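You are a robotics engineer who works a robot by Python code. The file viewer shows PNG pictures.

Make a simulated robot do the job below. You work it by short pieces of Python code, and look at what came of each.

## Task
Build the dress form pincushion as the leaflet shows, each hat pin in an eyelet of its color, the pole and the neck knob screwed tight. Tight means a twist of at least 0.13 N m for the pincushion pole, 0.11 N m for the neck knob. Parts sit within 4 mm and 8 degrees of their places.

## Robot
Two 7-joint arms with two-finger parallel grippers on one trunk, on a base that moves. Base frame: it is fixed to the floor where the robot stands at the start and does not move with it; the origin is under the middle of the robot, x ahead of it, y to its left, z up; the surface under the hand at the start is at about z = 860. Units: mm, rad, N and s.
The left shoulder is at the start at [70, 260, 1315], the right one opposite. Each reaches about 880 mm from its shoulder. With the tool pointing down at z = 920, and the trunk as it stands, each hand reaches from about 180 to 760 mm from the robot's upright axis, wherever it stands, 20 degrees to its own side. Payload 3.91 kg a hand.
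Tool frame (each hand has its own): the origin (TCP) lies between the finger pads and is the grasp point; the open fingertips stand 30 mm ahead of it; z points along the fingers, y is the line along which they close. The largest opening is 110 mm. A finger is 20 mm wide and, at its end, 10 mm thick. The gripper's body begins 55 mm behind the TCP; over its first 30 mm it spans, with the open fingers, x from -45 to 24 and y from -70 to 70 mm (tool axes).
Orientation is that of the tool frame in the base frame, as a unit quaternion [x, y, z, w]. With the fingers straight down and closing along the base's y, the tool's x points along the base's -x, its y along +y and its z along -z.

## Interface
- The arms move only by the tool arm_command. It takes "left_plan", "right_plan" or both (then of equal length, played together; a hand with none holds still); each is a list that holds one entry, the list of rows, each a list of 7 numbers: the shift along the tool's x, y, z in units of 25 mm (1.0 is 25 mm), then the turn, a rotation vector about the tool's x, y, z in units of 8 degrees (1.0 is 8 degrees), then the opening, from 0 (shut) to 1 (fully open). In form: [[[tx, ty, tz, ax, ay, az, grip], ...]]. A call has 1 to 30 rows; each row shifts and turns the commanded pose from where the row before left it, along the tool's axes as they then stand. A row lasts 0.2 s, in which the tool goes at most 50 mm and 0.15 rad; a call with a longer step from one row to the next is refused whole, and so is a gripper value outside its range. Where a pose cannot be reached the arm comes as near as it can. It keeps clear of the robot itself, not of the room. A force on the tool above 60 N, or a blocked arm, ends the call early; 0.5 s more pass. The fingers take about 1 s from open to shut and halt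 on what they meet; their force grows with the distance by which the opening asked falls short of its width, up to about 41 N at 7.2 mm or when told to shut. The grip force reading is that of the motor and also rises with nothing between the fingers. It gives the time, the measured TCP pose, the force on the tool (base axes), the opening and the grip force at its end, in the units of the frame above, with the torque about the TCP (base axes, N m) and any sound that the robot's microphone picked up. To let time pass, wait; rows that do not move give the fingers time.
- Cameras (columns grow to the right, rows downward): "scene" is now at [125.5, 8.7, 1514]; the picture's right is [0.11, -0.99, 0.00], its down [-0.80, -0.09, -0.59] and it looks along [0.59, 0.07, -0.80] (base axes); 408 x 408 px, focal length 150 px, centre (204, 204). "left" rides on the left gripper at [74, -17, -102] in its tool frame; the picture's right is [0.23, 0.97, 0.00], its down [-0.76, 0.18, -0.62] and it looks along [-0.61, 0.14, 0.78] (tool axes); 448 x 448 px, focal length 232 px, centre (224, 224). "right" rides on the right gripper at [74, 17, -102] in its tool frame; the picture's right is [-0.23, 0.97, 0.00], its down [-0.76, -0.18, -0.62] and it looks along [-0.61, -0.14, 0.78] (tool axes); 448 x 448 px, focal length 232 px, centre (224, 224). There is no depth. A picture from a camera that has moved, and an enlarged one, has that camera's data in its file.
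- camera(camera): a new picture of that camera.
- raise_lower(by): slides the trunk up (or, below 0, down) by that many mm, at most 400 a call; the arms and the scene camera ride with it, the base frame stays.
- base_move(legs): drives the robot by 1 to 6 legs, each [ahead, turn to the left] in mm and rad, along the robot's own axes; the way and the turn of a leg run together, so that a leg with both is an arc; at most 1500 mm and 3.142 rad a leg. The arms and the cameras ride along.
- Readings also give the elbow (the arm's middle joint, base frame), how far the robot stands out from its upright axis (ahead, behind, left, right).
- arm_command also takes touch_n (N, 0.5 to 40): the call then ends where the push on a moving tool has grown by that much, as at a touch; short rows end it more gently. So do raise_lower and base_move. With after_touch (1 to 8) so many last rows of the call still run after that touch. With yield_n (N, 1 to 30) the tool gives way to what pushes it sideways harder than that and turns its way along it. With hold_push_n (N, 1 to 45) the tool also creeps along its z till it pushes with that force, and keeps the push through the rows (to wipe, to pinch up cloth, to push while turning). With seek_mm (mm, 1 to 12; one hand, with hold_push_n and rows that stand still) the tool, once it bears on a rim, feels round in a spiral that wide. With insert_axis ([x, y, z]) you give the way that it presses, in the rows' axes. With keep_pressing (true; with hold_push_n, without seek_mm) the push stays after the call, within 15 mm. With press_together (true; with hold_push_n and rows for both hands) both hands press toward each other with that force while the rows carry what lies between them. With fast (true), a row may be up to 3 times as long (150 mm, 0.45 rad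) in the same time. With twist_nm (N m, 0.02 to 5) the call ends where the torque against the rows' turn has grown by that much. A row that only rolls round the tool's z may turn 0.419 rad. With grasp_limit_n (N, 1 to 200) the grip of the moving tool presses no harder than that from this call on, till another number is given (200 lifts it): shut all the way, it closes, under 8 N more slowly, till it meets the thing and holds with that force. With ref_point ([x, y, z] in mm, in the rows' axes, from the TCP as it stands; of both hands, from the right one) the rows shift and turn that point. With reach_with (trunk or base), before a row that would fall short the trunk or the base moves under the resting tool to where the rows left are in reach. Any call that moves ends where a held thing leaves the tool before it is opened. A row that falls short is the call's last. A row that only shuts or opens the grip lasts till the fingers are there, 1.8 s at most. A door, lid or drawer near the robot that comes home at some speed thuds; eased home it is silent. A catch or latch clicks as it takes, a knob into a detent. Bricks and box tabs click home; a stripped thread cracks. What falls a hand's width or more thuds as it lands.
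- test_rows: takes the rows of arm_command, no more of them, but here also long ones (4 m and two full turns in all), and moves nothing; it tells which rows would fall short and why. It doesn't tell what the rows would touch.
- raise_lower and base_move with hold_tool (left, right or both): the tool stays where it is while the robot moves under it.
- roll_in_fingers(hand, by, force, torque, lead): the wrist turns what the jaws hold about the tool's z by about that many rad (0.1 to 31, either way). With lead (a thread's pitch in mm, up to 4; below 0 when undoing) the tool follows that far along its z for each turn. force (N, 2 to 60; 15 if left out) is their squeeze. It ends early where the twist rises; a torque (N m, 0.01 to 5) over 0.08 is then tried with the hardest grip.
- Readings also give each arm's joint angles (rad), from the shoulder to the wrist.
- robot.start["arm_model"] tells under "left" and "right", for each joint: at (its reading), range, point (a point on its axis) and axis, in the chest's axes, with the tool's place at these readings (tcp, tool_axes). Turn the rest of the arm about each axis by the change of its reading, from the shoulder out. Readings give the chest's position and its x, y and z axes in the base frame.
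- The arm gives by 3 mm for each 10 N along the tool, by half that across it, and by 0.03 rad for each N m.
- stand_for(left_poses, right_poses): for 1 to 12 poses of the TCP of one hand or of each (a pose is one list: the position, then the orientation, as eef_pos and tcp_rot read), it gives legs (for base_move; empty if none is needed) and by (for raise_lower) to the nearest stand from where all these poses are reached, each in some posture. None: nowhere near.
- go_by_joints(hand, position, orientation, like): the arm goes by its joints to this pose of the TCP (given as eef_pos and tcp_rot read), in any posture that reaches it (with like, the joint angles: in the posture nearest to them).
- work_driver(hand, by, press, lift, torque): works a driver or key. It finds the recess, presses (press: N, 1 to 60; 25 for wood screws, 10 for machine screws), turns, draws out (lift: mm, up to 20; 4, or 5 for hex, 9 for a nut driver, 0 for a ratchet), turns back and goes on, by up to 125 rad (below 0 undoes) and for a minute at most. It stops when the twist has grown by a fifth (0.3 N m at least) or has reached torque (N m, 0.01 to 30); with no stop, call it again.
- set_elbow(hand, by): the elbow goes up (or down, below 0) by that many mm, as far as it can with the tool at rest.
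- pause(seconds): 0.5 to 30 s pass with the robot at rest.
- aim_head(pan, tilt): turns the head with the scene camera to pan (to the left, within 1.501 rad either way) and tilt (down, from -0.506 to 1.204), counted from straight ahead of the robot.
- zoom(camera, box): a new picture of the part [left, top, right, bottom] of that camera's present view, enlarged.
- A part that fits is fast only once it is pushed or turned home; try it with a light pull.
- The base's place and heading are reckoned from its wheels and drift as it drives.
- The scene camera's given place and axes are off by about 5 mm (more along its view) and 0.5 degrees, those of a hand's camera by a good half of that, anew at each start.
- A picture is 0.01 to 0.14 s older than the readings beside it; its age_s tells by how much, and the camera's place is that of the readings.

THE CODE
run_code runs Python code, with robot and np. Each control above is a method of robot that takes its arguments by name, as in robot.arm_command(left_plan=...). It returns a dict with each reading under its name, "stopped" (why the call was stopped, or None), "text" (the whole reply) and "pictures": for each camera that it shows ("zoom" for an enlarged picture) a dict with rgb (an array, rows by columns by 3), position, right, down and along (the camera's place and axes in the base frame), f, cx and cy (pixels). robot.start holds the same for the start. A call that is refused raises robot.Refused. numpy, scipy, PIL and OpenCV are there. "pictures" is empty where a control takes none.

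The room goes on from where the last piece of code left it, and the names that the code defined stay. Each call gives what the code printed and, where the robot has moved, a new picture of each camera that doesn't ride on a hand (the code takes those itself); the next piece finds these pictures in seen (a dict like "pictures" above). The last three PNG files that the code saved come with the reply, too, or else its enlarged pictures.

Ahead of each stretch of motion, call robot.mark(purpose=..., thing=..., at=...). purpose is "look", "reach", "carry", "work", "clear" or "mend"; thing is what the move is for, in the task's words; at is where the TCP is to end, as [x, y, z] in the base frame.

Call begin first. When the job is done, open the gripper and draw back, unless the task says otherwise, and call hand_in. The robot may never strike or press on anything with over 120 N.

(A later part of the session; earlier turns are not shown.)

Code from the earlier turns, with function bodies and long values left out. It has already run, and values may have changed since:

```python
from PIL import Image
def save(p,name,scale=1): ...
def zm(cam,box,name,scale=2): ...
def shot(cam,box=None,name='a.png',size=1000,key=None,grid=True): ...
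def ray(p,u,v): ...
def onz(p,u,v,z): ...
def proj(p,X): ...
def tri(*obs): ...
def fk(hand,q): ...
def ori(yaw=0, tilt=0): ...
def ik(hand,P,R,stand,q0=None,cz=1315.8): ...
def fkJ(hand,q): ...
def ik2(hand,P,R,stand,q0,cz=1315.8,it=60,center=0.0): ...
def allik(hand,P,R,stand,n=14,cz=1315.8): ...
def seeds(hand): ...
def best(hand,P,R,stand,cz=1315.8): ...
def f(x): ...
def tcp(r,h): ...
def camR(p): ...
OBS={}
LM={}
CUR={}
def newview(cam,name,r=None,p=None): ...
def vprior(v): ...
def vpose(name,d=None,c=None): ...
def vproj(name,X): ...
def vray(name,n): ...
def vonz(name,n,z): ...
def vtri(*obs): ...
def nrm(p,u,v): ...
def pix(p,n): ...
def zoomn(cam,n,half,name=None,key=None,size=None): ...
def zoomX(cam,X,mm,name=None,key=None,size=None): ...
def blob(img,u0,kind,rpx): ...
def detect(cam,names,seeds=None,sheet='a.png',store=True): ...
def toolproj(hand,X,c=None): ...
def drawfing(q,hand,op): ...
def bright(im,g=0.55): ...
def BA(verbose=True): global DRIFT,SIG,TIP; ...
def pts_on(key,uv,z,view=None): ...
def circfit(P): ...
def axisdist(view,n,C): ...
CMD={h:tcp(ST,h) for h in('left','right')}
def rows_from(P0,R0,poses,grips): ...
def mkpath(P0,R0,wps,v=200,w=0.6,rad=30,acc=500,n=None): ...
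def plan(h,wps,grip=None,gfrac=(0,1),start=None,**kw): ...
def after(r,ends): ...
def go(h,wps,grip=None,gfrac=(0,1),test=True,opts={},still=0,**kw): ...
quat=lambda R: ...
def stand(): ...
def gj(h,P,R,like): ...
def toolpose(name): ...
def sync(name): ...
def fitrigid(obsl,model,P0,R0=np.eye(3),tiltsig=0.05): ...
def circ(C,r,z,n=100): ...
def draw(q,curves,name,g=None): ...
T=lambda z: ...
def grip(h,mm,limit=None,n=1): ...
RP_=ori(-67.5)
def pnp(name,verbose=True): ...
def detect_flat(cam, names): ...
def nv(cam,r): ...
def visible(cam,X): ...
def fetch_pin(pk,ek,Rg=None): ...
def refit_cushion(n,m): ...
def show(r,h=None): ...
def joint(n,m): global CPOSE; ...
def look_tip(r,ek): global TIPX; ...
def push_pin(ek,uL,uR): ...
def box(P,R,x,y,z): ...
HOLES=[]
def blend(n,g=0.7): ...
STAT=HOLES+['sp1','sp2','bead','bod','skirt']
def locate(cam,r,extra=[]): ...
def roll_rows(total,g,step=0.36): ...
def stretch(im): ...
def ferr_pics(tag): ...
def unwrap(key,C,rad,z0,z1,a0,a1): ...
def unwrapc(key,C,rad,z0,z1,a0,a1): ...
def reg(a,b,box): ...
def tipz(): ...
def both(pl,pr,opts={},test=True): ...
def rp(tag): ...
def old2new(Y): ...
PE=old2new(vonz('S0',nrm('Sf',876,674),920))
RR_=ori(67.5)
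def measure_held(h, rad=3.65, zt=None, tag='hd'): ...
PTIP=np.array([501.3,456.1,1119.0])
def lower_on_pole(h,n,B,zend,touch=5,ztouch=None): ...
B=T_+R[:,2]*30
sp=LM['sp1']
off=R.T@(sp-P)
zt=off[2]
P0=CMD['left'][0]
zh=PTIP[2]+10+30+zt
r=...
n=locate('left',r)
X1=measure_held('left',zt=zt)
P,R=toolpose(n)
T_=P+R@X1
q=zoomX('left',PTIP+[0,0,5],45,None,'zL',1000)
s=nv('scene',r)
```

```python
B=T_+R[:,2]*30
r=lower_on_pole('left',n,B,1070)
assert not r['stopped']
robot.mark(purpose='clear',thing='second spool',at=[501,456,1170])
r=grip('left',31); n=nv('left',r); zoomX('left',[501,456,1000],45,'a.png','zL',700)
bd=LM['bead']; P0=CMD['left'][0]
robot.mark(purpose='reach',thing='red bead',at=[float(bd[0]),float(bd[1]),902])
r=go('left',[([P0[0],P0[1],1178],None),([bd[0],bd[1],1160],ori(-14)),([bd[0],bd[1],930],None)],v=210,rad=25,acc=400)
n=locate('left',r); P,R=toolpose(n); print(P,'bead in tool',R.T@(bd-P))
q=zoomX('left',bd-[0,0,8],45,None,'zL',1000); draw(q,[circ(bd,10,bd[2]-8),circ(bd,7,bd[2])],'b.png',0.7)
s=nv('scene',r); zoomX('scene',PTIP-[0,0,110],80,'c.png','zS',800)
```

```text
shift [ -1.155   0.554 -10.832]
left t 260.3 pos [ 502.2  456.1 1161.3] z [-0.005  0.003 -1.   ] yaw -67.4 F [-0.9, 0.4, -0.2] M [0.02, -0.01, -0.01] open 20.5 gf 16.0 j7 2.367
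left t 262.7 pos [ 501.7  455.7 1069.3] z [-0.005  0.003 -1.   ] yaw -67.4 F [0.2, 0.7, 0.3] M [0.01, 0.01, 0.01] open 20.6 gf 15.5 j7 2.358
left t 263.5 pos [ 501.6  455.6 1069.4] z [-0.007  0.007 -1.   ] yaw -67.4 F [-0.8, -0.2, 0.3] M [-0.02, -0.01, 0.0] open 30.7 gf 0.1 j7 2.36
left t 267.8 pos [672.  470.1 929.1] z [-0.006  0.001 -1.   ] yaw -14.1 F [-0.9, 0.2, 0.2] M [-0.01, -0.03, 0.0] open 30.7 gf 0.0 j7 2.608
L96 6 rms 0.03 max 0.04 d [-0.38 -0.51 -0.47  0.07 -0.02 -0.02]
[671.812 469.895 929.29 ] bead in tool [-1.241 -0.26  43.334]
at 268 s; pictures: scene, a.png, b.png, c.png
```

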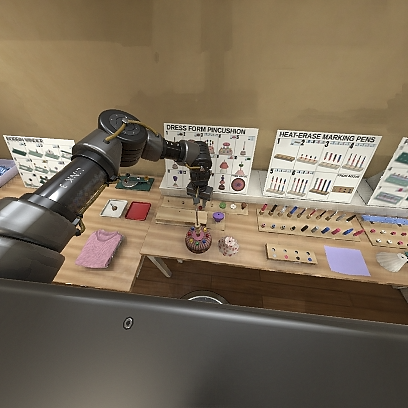

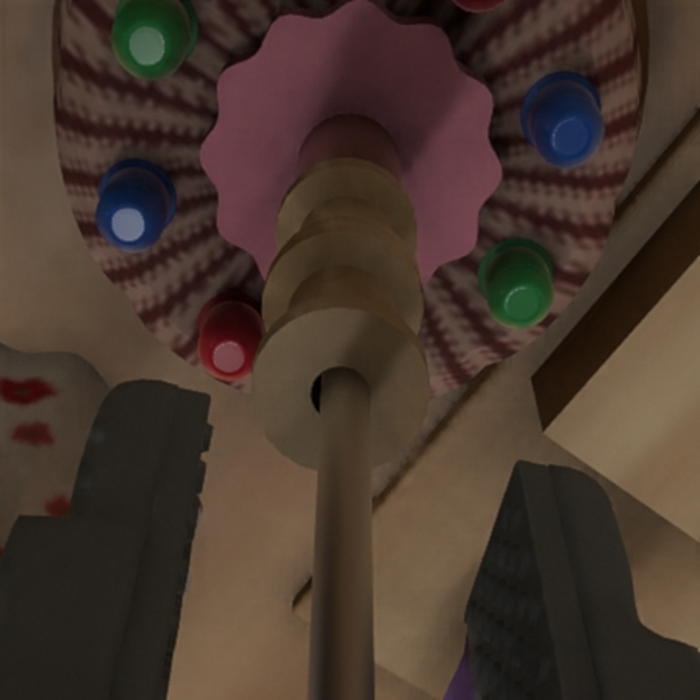

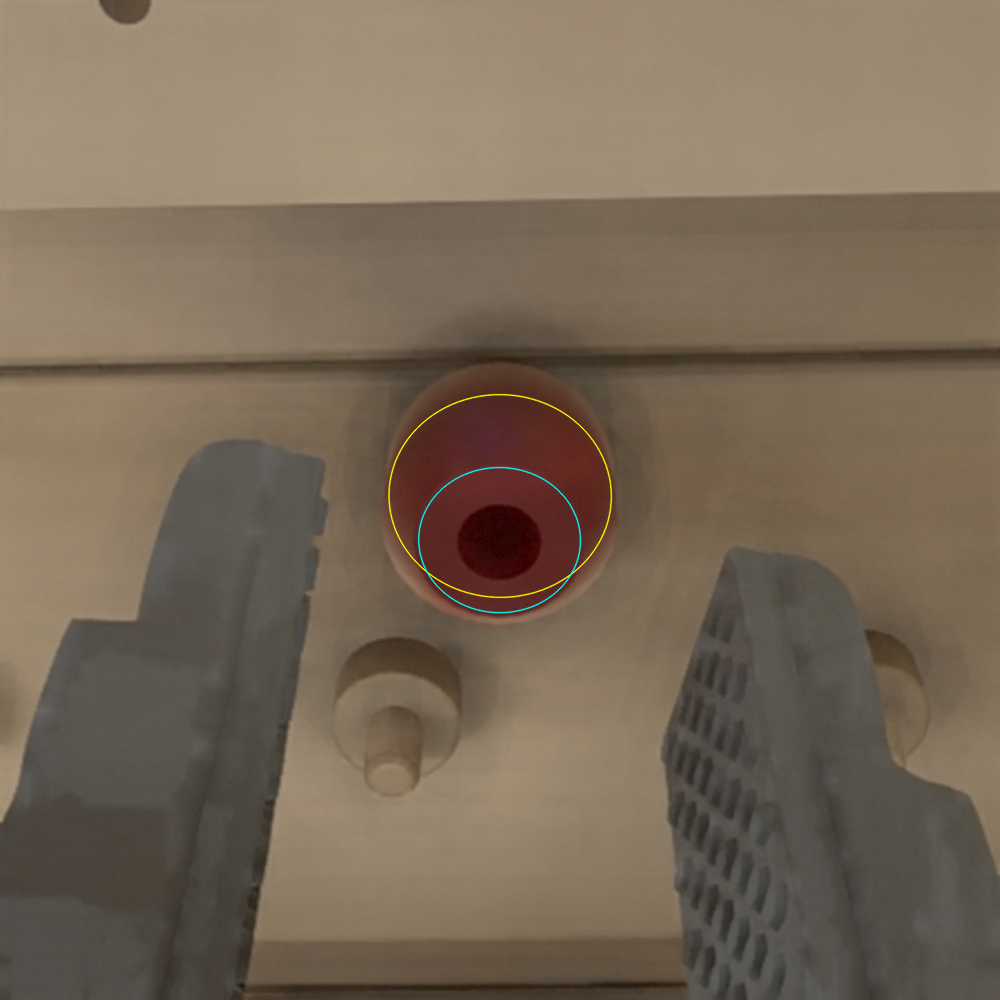

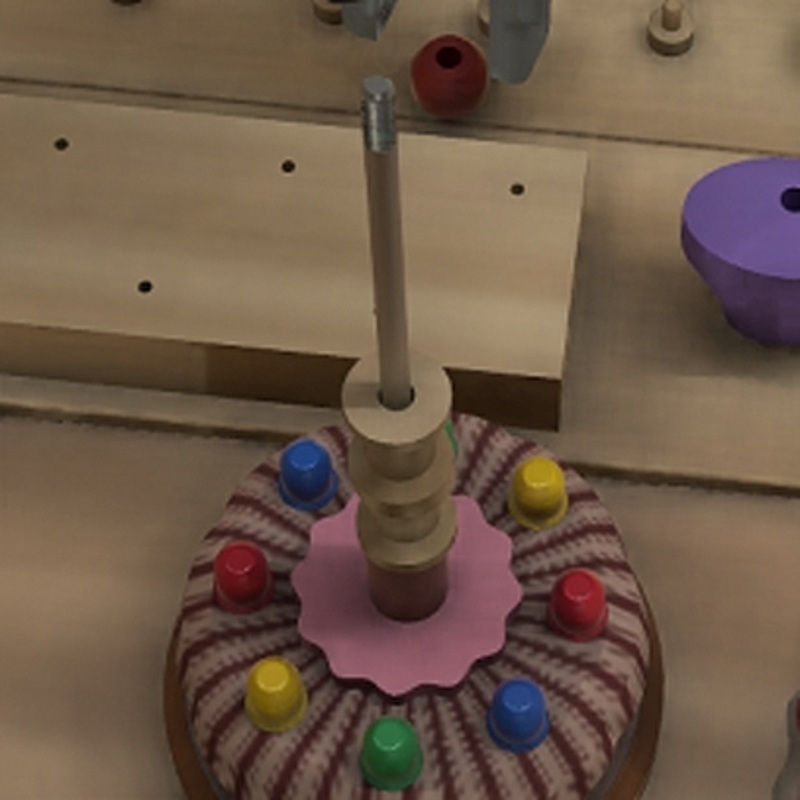

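```python
blend(n,0.8)
r=go('left',[([bd[0],bd[1],918],ori(-14)),([bd[0],bd[1],902.5],None)],v=50,rad=4,acc=200)
n=locate('left',r); P,R=toolpose(n); off=R.T@(bd-P); print('bead in tool',off); assert abs(off[1])<2
zt=off[2]; r=grip('left',0,limit=18); assert 17<r['left_opening']<23
STAT.remove('bead')
robot.mark(purpose='carry',thing='red bead onto the pole',at=[501,456,1068])
P0=CMD['left'][0]; zh=PTIP[2]+14+18+zt
r=go('left',[([P0[0],P0[1],1000],None),([P0[0]-45,P0[1],zh+22],ori(-55)),([PTIP[0],PTIP[1],zh+22],RP_),([PTIP[0],PTIP[1],zh],None)],v=200,rad=20,acc=400)
n=locate('left',r); X1=measure_held('left',zt=zt); P,R=toolpose(n); print('tool',P,R[:,2],P-CMD['left'][0]); T_=P+R@X1; print('bore top',T_,'tip',PTIP)
q=zoomX('left',PTIP+[0,0,10],40,None,'zL',1000); draw(q,[circ(T_,7,T_[2]),circ(T_,10.5,T_[2]-12),circ(PTIP,3,1103)],'a.png',0.7)
s=nv('scene',r); zoomX('scene',PTIP+[0,0,10],50,'b.png','zS',800)
```

```text
left t 269.1 pos [672.8 469.  902.2] z [-0.006  0.001 -1.   ] yaw -14.1 F [0.2, -0.3, 1.2] M [0.01, -0.02, -0.01] open 30.7 gf 0.1 j7 2.543
L98 4 rms 0.03 max 0.04 d [-0.2   0.34 -0.2  -0.03 -0.01 -0.01]
bead in tool [ 0.144  0.517 17.371]
left t 270.3 pos [673.7 469.5 902.9] z [-0.006  0.001 -1.   ] yaw -14.1 F [-0.1, 0.6, 0.2] M [0.01, 0.02, 0.0] open 19.7 gf 18.7 j7 2.539
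left t 273.7 pos [ 503.2  455.6 1167.9] z [-0.004 -0.002 -1.   ] yaw -67.4 F [0.9, -0.3, 0.4] M [-0.01, 0.02, 0.01] open 20.1 gf 18.6 j7 2.36
L99 8 rms 0.06 max 0.09 d [-0.19  0.01  0.    0.13  0.02  0.12]
held bore in tool [ 0.11  -0.122 17.371] size 0.91 0.99
tool [ 502.812  455.893 1168.37 ] [-0.004  0.    -1.   ] [ 1.512 -0.207 -0.001]
bore top [ 502.582  455.953 1150.999] tip [ 501.3  456.1 1119. ]
at 274 s; pictures: scene, a.png, b.png
```

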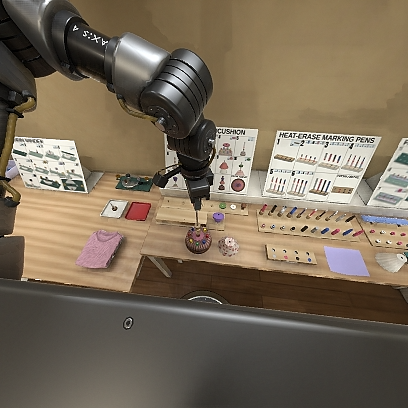

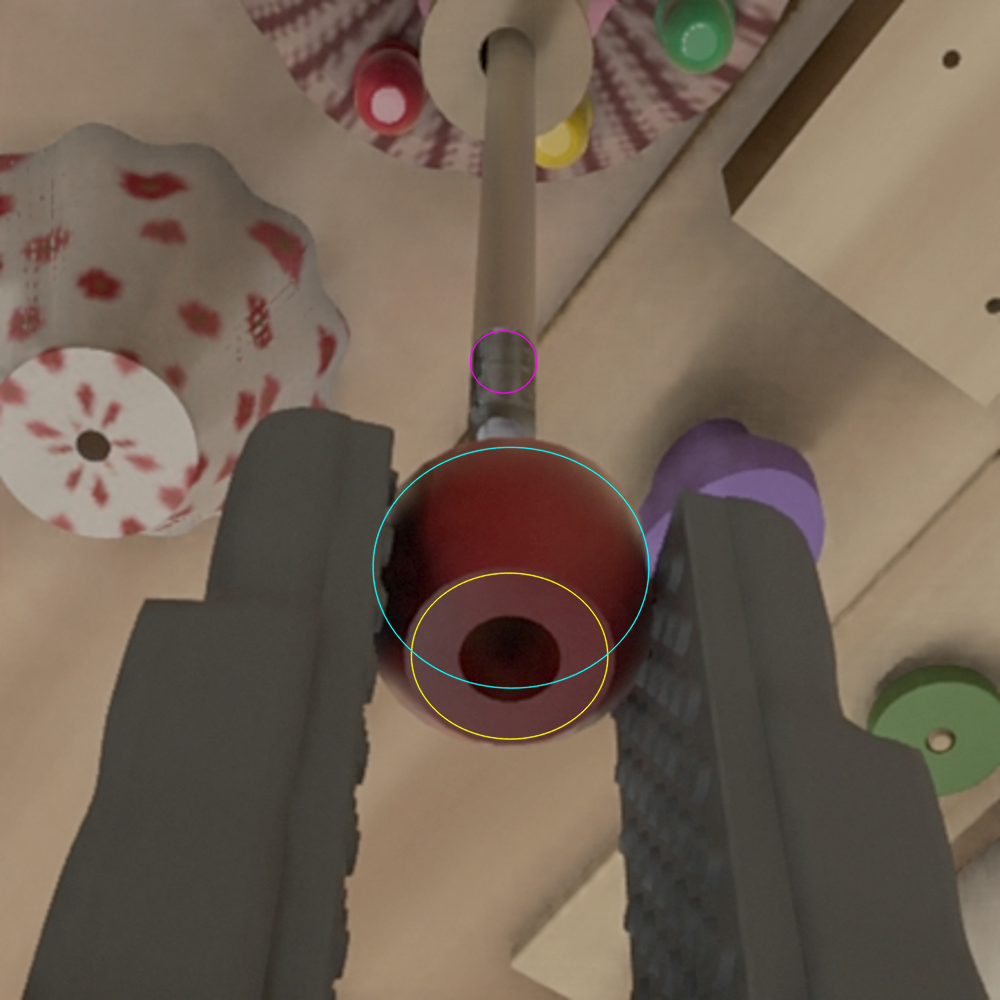

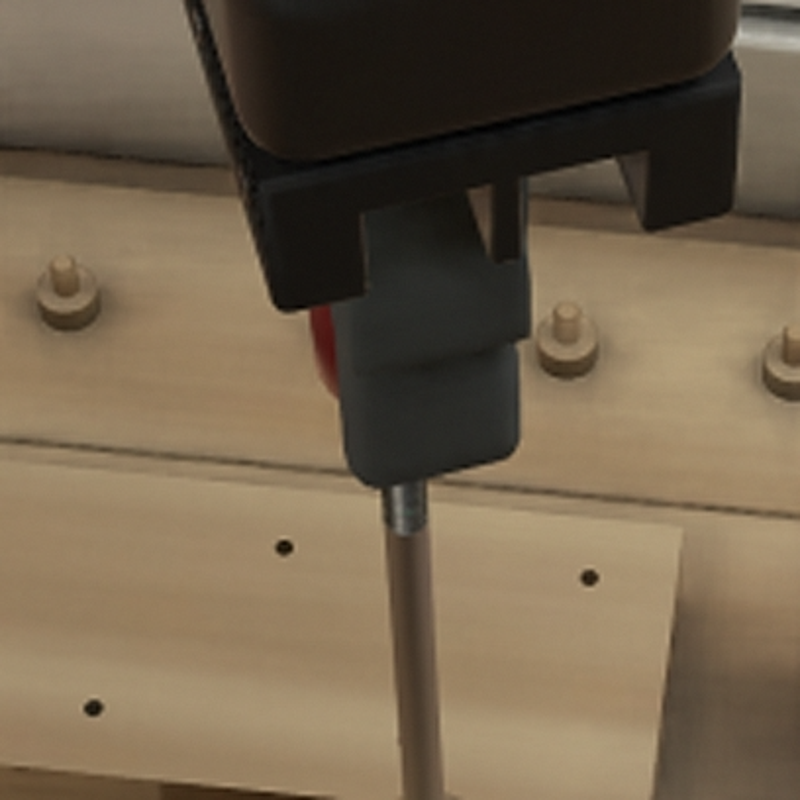

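```python
B=T_+R[:,2]*18
r=lower_on_pole('left',n,B,1070)
assert not r['stopped']
robot.mark(purpose='clear',thing='red bead',at=[520,635,1135])
r=grip('left',34); n=nv('left',r); zoomX('left',[501,456,1020],45,'a.png','zL',700)
m=nv('right',r); zoomX('right',[PE[0],PE[1],900],60,'b.png','zR',1000)
s=nv('scene',r); detect('scene',HOLES+['bod','skirt'],sheet=None); zoomX('scene',[PE[0],PE[1],900],90,'c.png','zS',1000)
for P_,R_ in(([520,635,1135],ori(-90,50)),([500,640,1135],ori(-80,48))):
    print(ik2('left',P_,R_,stand(),r['left_joint angles'],center=0.3))
```

```text
shift [ -1.206   0.143 -14.   ]
left t 275.3 pos [ 502.4  456.4 1141.7] z [-0.004 -0.002 -1.   ] yaw -67.4 F [-0.9, -0.5, -0.9] M [-0.02, 0.0, -0.02] open 20.1 gf 18.4 j7 2.372
left t 277.2 pos [ 501.7  455.7 1069.7] z [-0.002 -0.003 -1.   ] yaw -67.4 F [-0.3, 0.2, -0.3] M [-0.02, 0.02, -0.02] open 20.1 gf 18.8 j7 2.365
left t 278.1 pos [ 501.9  456.  1069.4] z [-0.002 -0.003 -1.   ] yaw -67.4 F [0.2, -0.3, -0.1] M [-0.01, 0.02, 0.03] open 33.9 gf 0.1 j7 2.363
(array([ 1.63 ,  1.197, -1.665,  2.184, -0.752,  0.447,  1.15 ]), np.float64(3.06111178766429e-13), np.float64(6.129311566041855e-15), array([ 332.325,  998.656, 1323.042]))
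(array([ 1.667,  1.281, -1.693,  2.339, -0.725,  0.264,  1.323]), np.float64(2.9673135796061134e-13), np.float64(1.842802394836223e-14), array([ 302.377, 1011.037, 1325.466]))
at 278 s; pictures: scene, a.png, b.png, c.png
```

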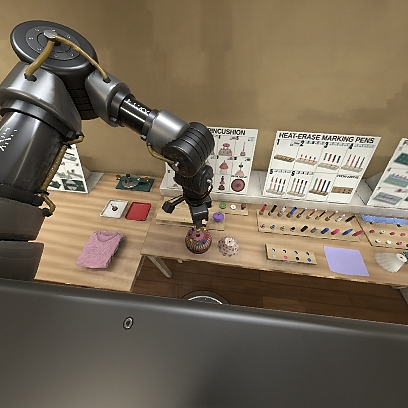

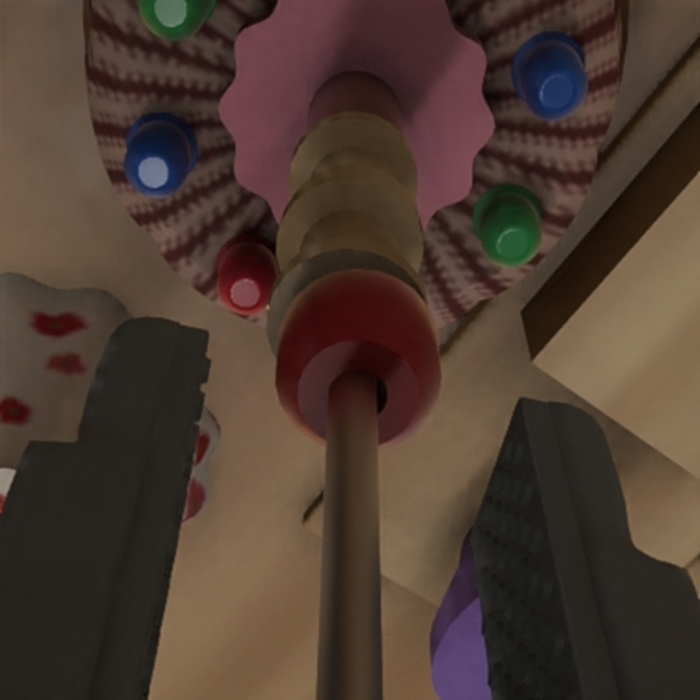

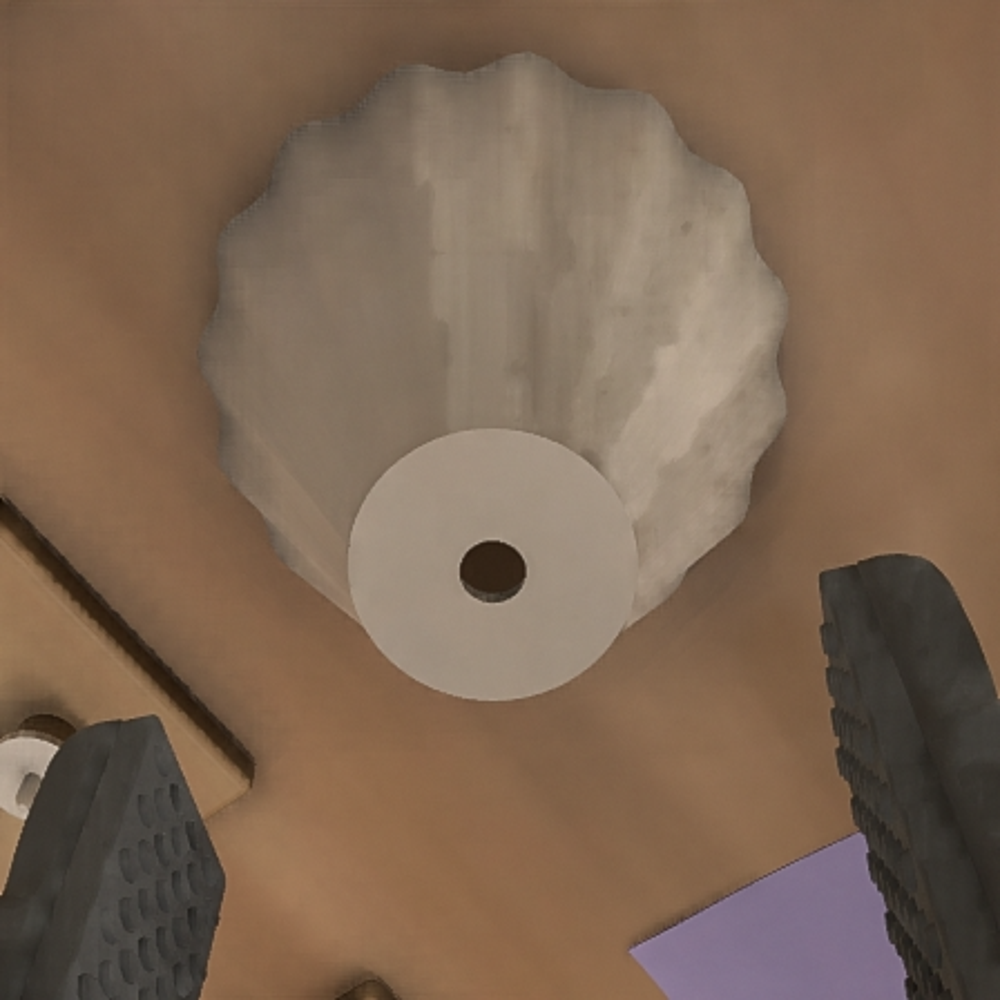

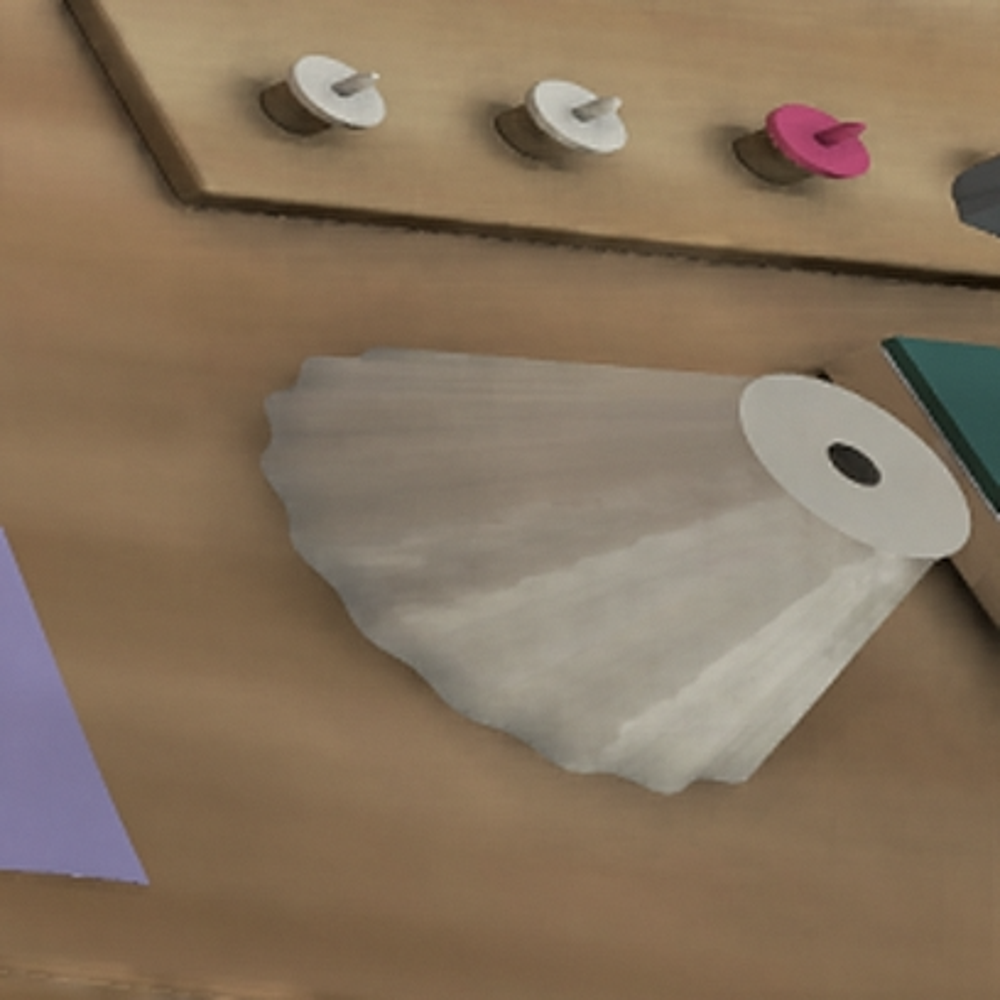

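```python
m,s=CUR['right'],CUR['scene']
if OBS[s]: pnp(s)
PE,res=vtri((m,nrm('zR',493,571)),(s,nrm('zS',854,465))); print('top',PE,res)
bot=[(410,65),(528,53),(652,94),(742,184),(787,300),(787,410),(748,520),(280,560),(218,462),(198,355),(220,230),(294,130)]
Pb=pts_on('zR',bot,860); c,rr,e=circfit(Pb); print('bottom',c,rr,e,(np.degrees(np.arctan2(Pb[:,1]-c[1],Pb[:,0]-c[0]))).round(0))
print('axis height',axisdist(m,nrm('zR',493,571),np.r_[c,0]))
print('top circle',circfit(pts_on('zR',[(349,565),(638,562),(493,429),(493,701),(388,468),(600,470)],PE[2])),'hole',circfit(pts_on('zR',[(460,571),(526,571),(493,540),(493,602)],PE[2])))
print(toolpose(m)[0],CMD['right'][0])
```

```text
S103 4 rms 0.07 max 0.11 d [ 0.05  0.02 -0.06  0.    0.08 -0.01]
top [ 499.953 -347.469  919.604] [0.22, 0.22]
bottom [ 500.296 -347.361] 41.26020439171445 0.4067871018949134 [-111. -132. -154. -177.  161.  140.  116.    2.  -21.  -42.  -66.  -88.]
axis height (0.1, 919.3)
top circle (array([ 500.18 , -347.317]), np.float64(16.083250425879974), np.float64(0.13602724812442446)) hole (array([ 500.205, -347.386]), np.float64(3.6596394137392347), np.float64(0.008802742536668795))
[ 499.381 -346.41   984.63 ] [ 499.594 -347.052  985.   ]
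at 278 s; pictures: none, as the robot has not moved
```

```python
PE=np.array([500.2,-347.4,919.6]); blend(m,0.6); P0=CMD['left'][0]
pl=plan('left',[([P0[0],P0[1],1172],None),([510,545,1172],ori(-78,22)),([520,640,1135],ori(-90,50))],grip=70/110,gfrac=(0.4,1),v=170,w=0.6,rad=20,acc=400)
pr=plan('right',[([PE[0],PE[1],965],RR_),([PE[0],PE[1],937.5],None)],v=70,rad=5,acc=200)
robot.mark(purpose='reach',thing='underskirt (right hand); left hand draws back beside the pole',at=[float(PE[0]),float(PE[1]),937.5])
r=both(pl,pr)
m=nv('right',r); P,R=toolpose(m); zt=(R.T@(PE-P))[2]; print('zt',zt); measure_held('right',zt=zt)
r=grip('right',0,limit=18)
m=nv('right',r); measure_held('right',zt=zt); A0=zoomn('right',toolproj('right',[0,0,40]),75,None,'h0',700)['rgb']
robot.mark(purpose='carry',thing='underskirt onto the pole',at=[501,456,1070])
P0=CMD['right'][0]; r=go('right',[(P0+[0,0,25],None)],v=60,acc=200)
m=nv('right',r); A1=zoomn('right',toolproj('right',[0,0,40]),75,None,'h1',700)['rgb']; Image.fromarray(np.hstack([A0,A1])).save('a.png')
n=nv('left',r); shot('left',None,'b.png',key='z',size=900)
```

```text
left t 281.1 pos [ 518.2  641.3 1135.6] z [ 0.004 -0.763 -0.646] yaw -90.0 F [-0.9, -0.5, 0.4] M [-0.01, 0.02, -0.04] open 70.0 gf 0.1 j7 1.152
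right t 281.1 pos [ 500.7 -349.3  938.4] z [-0.001  0.002 -1.   ] yaw 67.3 F [0.5, 0.4, 0.2] M [-0.01, -0.03, -0.02] open 59.9 gf 0.0 j7 0.152
zt 18.410313122466935
held bore in tool [ 0.153 -0.344 18.41 ] size 0.91 0.99
right t 282.7 pos [ 500.2 -349.   938.6] z [-0.001  0.002 -1.   ] yaw 67.3 F [-0.4, 0.7, 1.1] M [-0.02, 0.04, -0.01] open 38.0 gf 15.2 j7 0.152
held bore in tool [ 0.864 -0.017 18.41 ] size 0.91 0.99
right t 283.8 pos [ 501.2 -347.   964.2] z [-0.001  0.002 -1.   ] yaw 67.3 F [0.7, 0.0, 0.1] M [-0.02, 0.04, -0.02] open 38.0 gf 15.1 j7 0.126
at 284 s; pictures: scene, a.png, b.png
```

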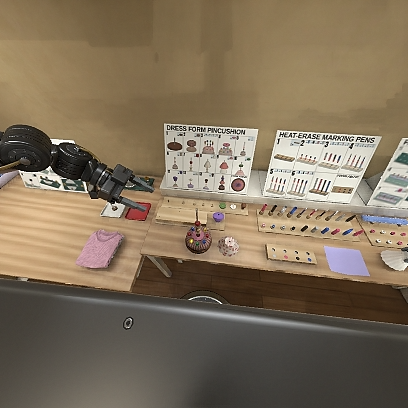

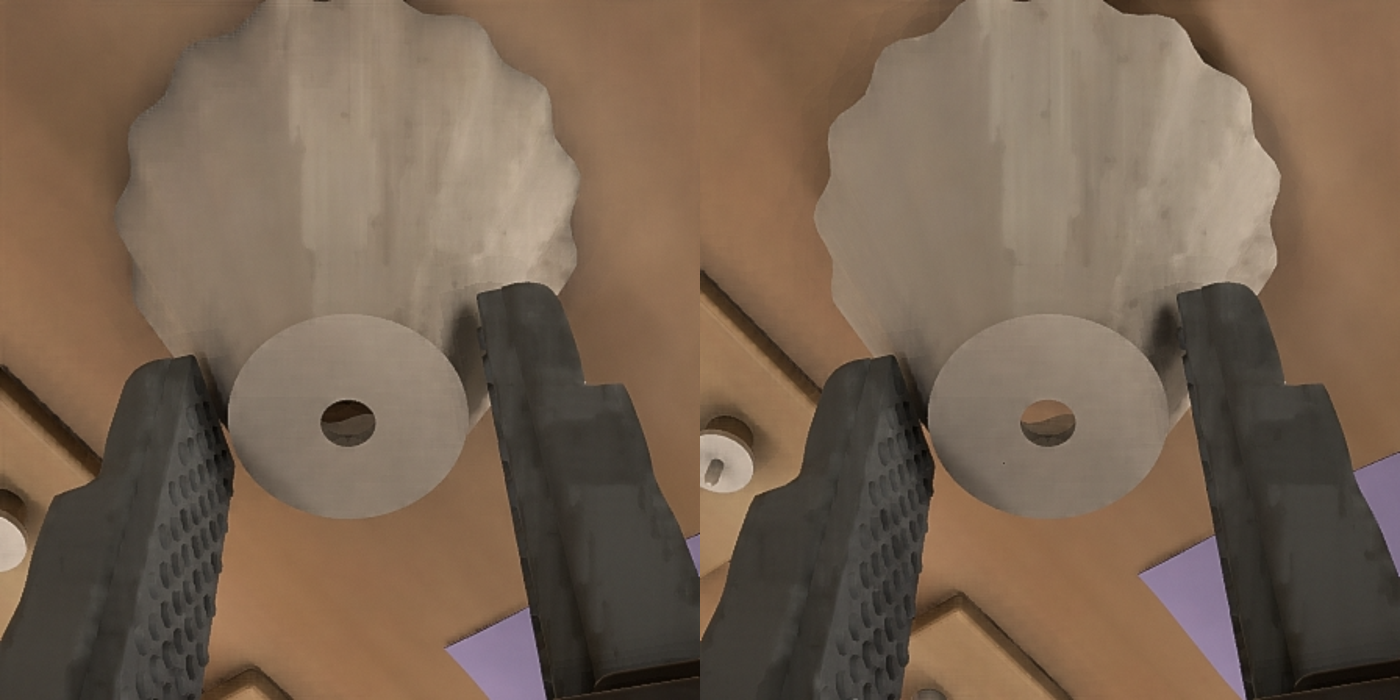

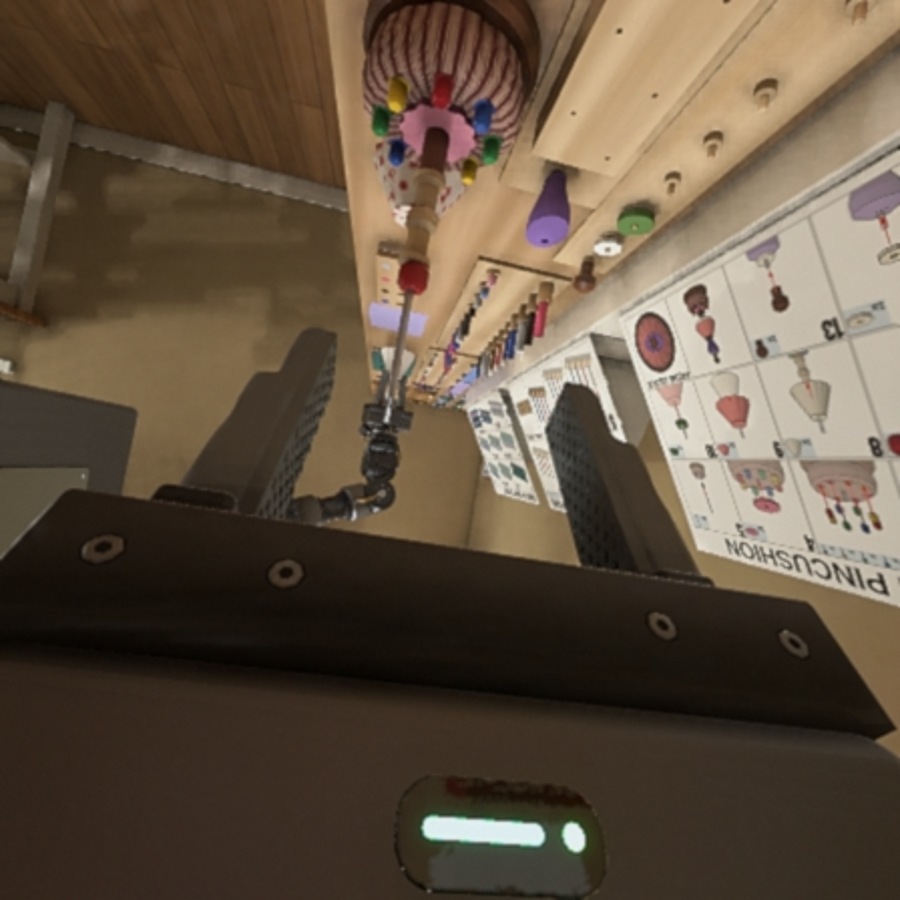

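```python
zh=PTIP[2]+10+60+zt
r=go('right',[([505,-335,1030],None),([540,100,1160],None),([PTIP[0]+5,PTIP[1]-90,zh+18],None),([PTIP[0],PTIP[1],zh+18],None),([PTIP[0],PTIP[1],zh],None)],v=220,rad=22,acc=300)
m=locate('right',r); X1=measure_held('right',zt=zt); P,R=toolpose(m); print('tool',P,R[:,2],P-CMD['right'][0]); T_=P+R@X1; print('bore top',T_,'tip',PTIP)
n=nv('left',r); print(list(detect_flat('left',HOLES))); detect('left',['bod'],sheet=None); pnp(n)
shot('right',None,'a.png',key='z',size=900)
q=zoomX('left',PTIP+[0,0,-10],105,None,'zL',1100); draw(q,[circ(T_,16,T_[2]),circ(T_,41,T_[2]-60),circ(PTIP,2,1119),circ(PTIP,7,1030)],'b.png',0.7)
s=nv('scene',r); detect('scene',HOLES+['bod','skirt'],sheet=None); pnp(s); q=zoomX('scene',PTIP+[0,0,10],70,None,'zS',900); draw(q,[circ(T_,16,T_[2]),circ(T_,41,T_[2]-60),circ(PTIP,7,1030)],'c.png')
```

```text
right t 289.4 pos [ 501.5  455.7 1207.2] z [-0.001  0.002 -1.   ] yaw 67.2 F [-0.3, 1.2, -0.3] M [0.0, 0.0, 0.01] open 38.0 gf 15.7 j7 2.396
R108 3 rms 0.10 max 0.13 d [ 0.17 -0.24  0.21  0.12  0.08 -0.01]
held bore in tool [-0.4   -0.157 18.41 ] size 0.75 0.9
tool [ 501.411  456.13  1206.47 ] [-0.003  0.001 -1.   ] [ 0.111  0.03  -0.941]
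bore top [ 501.648  456.456 1188.059] tip [ 501.3  456.1 1119. ]
['hpR1', 'hpG1', 'hpB1', 'hpY1']
L109 5 rms 0.04 max 0.08 d [ 0.18 -0.42 -0.13  0.25  0.04 -0.  ]
S110 2 rms 0.03 max 0.03 d [ 0.09 -0.02 -0.1   0.02  0.07 -0.  ]
at 289 s; pictures: scene, a.png, b.png, c.png
```

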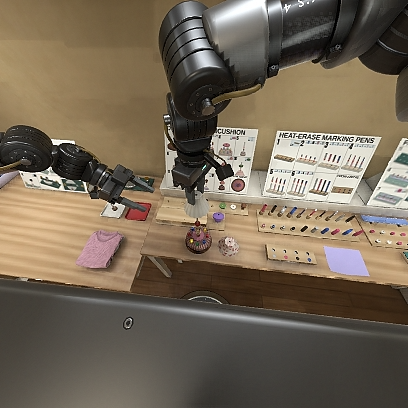

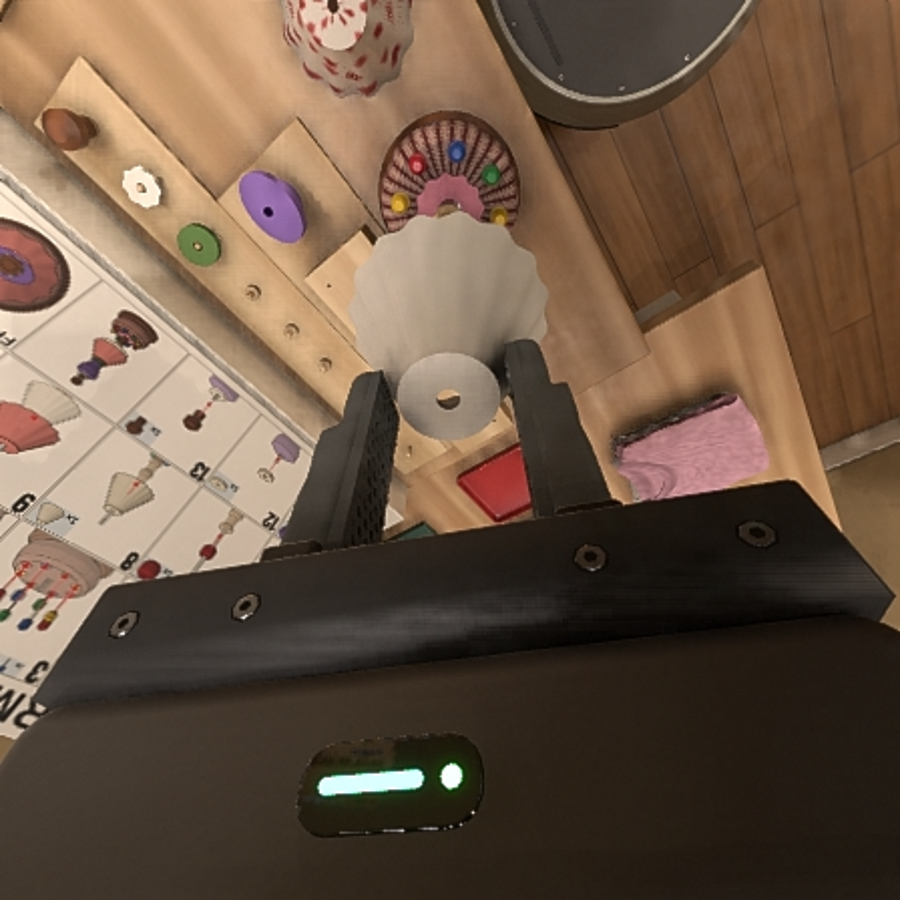

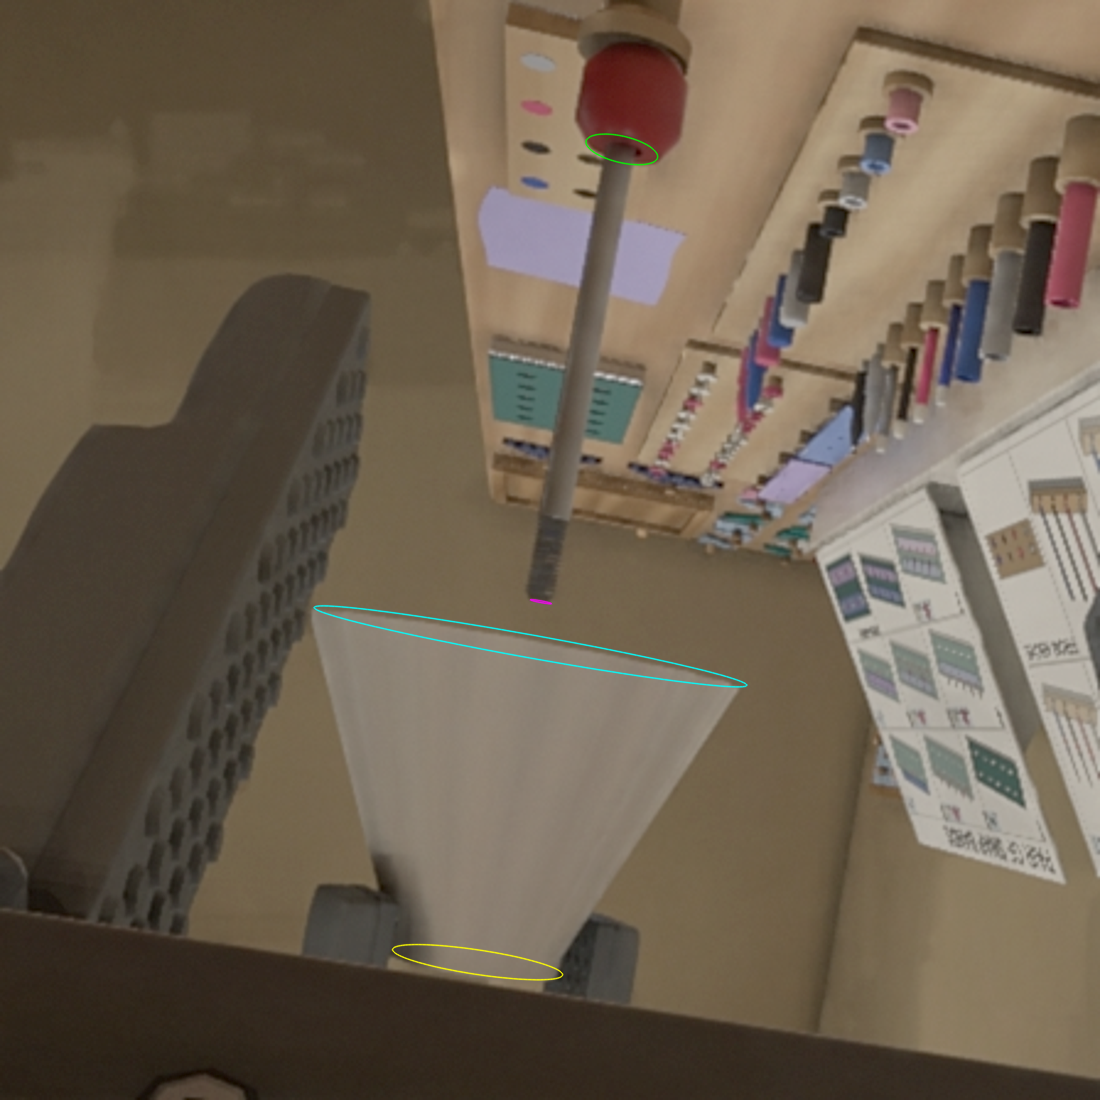

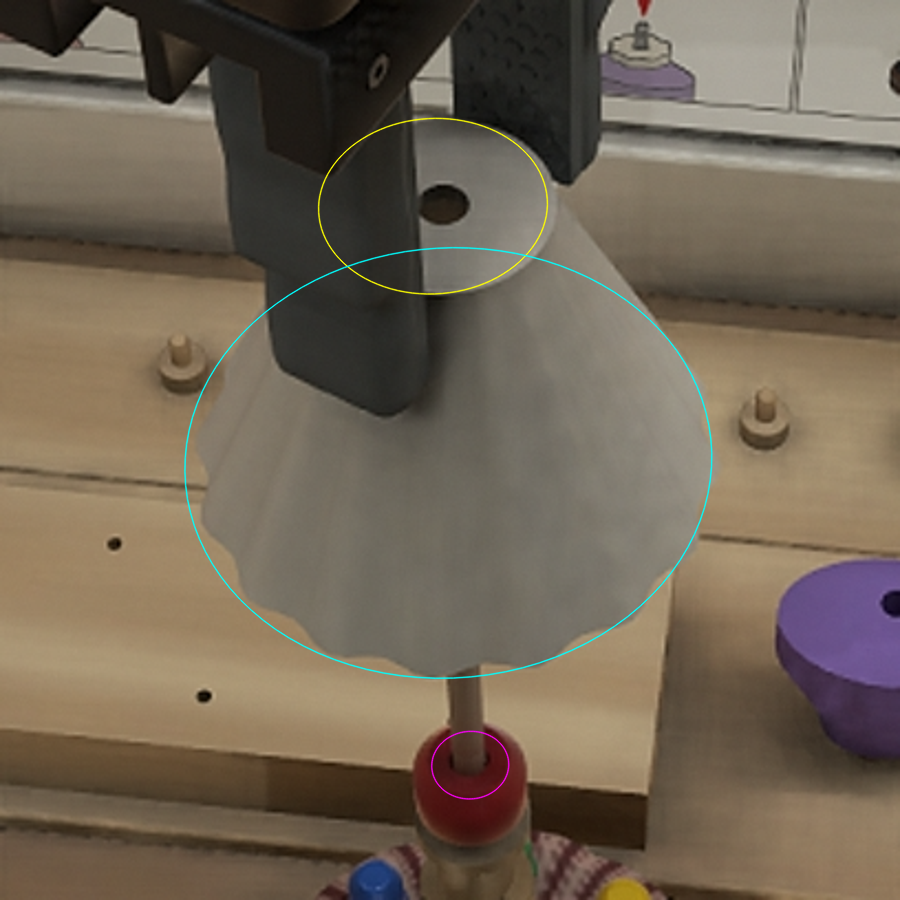

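```python
T_=P+R@np.array([0.86,-0.02,zt]); print(T_,'scene',vonz(s,nrm('zS',443,204.5),T_[2]),'scene rod',axisdist(s,nrm('zS',465,700),PTIP),vonz(s,nrm('zS',465,700),axisdist(s,nrm('zS',465,700),PTIP)[1]))
Pa=P.copy(); blend(m,0.8); d=PTIP-T_; xy=Pa[:2]+d[:2]; print('shift',d)
r=go('right',[(np.r_[xy,Pa[2]-10],None),(np.r_[xy,PTIP[2]+zt+14],None)],v=60,rad=3,acc=200)
r=go('right',[(np.r_[xy,PTIP[2]+zt-12],None)],v=25,opts=dict(touch_n=3))
m=nv('right',r); zoomn('right',toolproj('right',[0,0,25]),60,'a.png','z',700)
n=nv('left',r); zoomX('left',PTIP+[0,0,-25],80,'b.png','zL',800)
```

```text
[ 501.034  455.348 1188.06 ] scene [ 501.761  455.072 1188.06 ] scene rod (0.2, 1053.1) [ 501.261  456.305 1053.1  ]
shift [  0.266   0.752 -69.06 ]
right t 291.0 pos [ 501.7  456.7 1151.2] z [-0.001  0.002 -1.   ] yaw 67.3 F [-0.4, 0.3, -0.9] M [0.01, -0.01, 0.03] open 38.0 gf 15.5 j7 2.428
right t 293.3 pos [ 502.   454.8 1125.8] z [-0.001  0.002 -1.   ] yaw 67.3 F [-1.5, 1.1, 0.9] M [-0.03, 0.04, 0.02] open 38.0 gf 15.2 j7 2.431
at 293 s; pictures: scene, a.png, b.png
```

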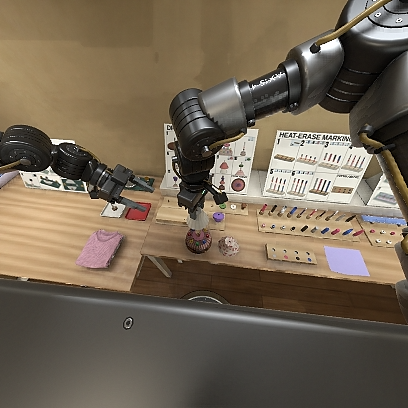

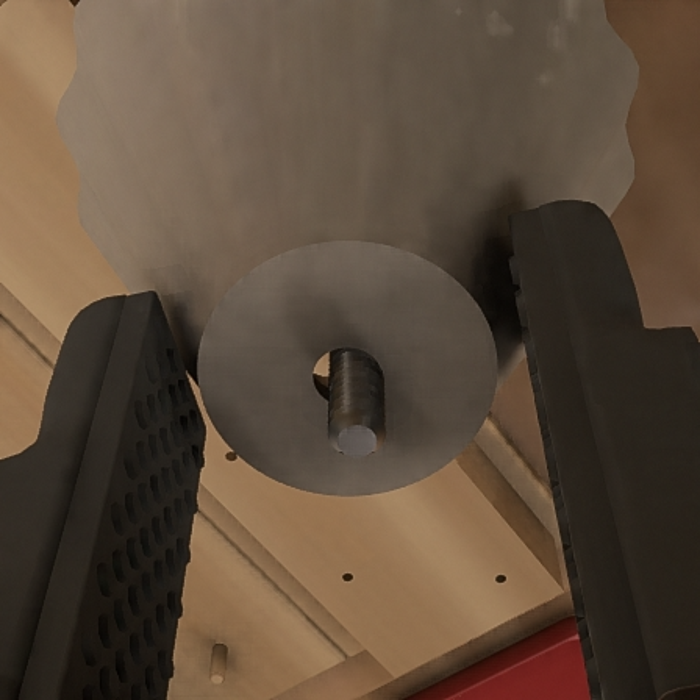

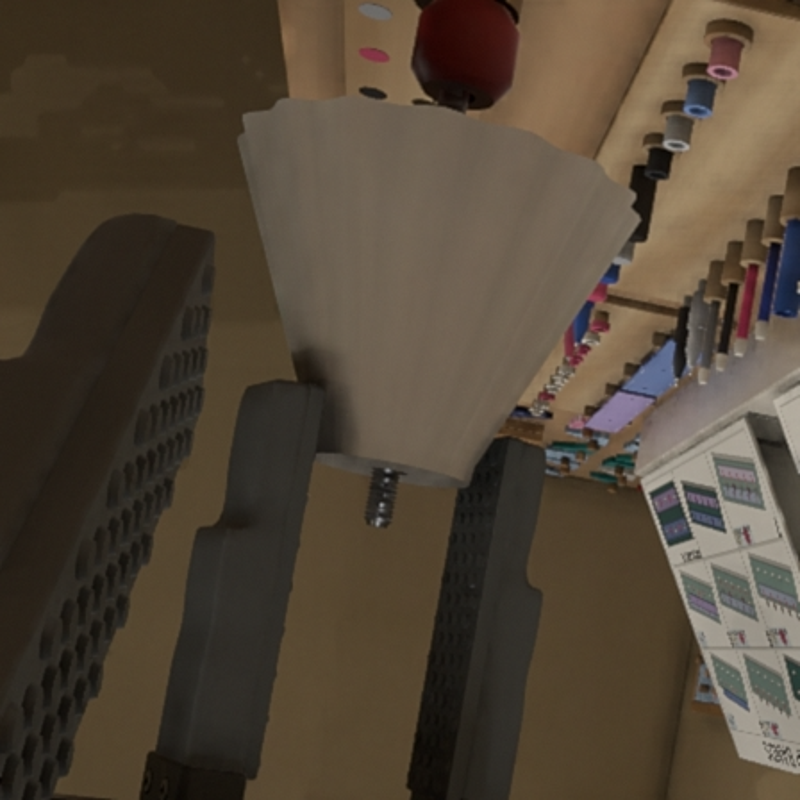

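```python
r=go('right',[([xy[0]-0.7,xy[1]+0.3,1115],None),([xy[0]-0.7,xy[1]+0.3,1070],None)],v=50,rad=3,acc=200)
robot.mark(purpose='clear',thing='underskirt',at=[501,456,1170])
r=grip('right',62); n=nv('left',r); detect_flat('left',HOLES); pnp(n); zoomX('left',PTIP+[0,0,-100],80,'a.png','zL',800)
sk=LM['skirt']; P0=CMD['right'][0]
robot.mark(purpose='reach',thing='skirt',at=[float(sk[0]),float(sk[1]),928])
r=go('right',[([P0[0],P0[1],1178],None),([sk[0],sk[1],1165],RR_),([sk[0],sk[1],965],None)],grip=70/110,v=200,rad=25,acc=400)
m=locate('right',r); P,R=toolpose(m); print(P,'skirt in tool',R.T@(sk-P))
zoomX('right',sk-[0,0,20],65,'b.png','zR',1000)
n=nv('left',r); detect_flat('left',HOLES); pnp(n); zoomX('left',PTIP+[0,0,-90],100,'c.png','zL',1000)
```

```text
right t 295.1 pos [ 501.4  455.7 1070.3] z [-0.001  0.002 -1.   ] yaw 67.2 F [-0.8, -0.3, -0.3] M [0.0, -0.02, 0.01] open 38.0 gf 14.7 j7 2.433
right t 295.9 pos [ 501.6  456.  1070.2] z [-0.001  0.002 -1.   ] yaw 67.2 F [0.6, -0.2, -1.3] M [-0.01, -0.01, 0.02] open 62.1 gf 0.2 j7 2.433
L113 4 rms 0.05 max 0.07 d [ 0.23 -0.3  -0.21  0.16  0.02  0.05]
right t 299.2 pos [493.4 321.7 966.4] z [-0.001  0.002 -1.   ] yaw 67.2 F [0.8, -0.4, 0.0] M [0.0, 0.01, 0.0] open 69.7 gf 0.0 j7 2.327
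R114 1 rms 0.02 max 0.02 d [ 0.04 -0.44 -0.09  0.08  0.01  0.  ]
[492.827 321.589 965.398] skirt in tool [ 0.886 -0.213 55.335]
L115 4 rms 0.05 max 0.06 d [ 0.27 -0.3  -0.14  0.17  0.02  0.05]
at 299 s; pictures: scene, a.png, b.png, c.png
```

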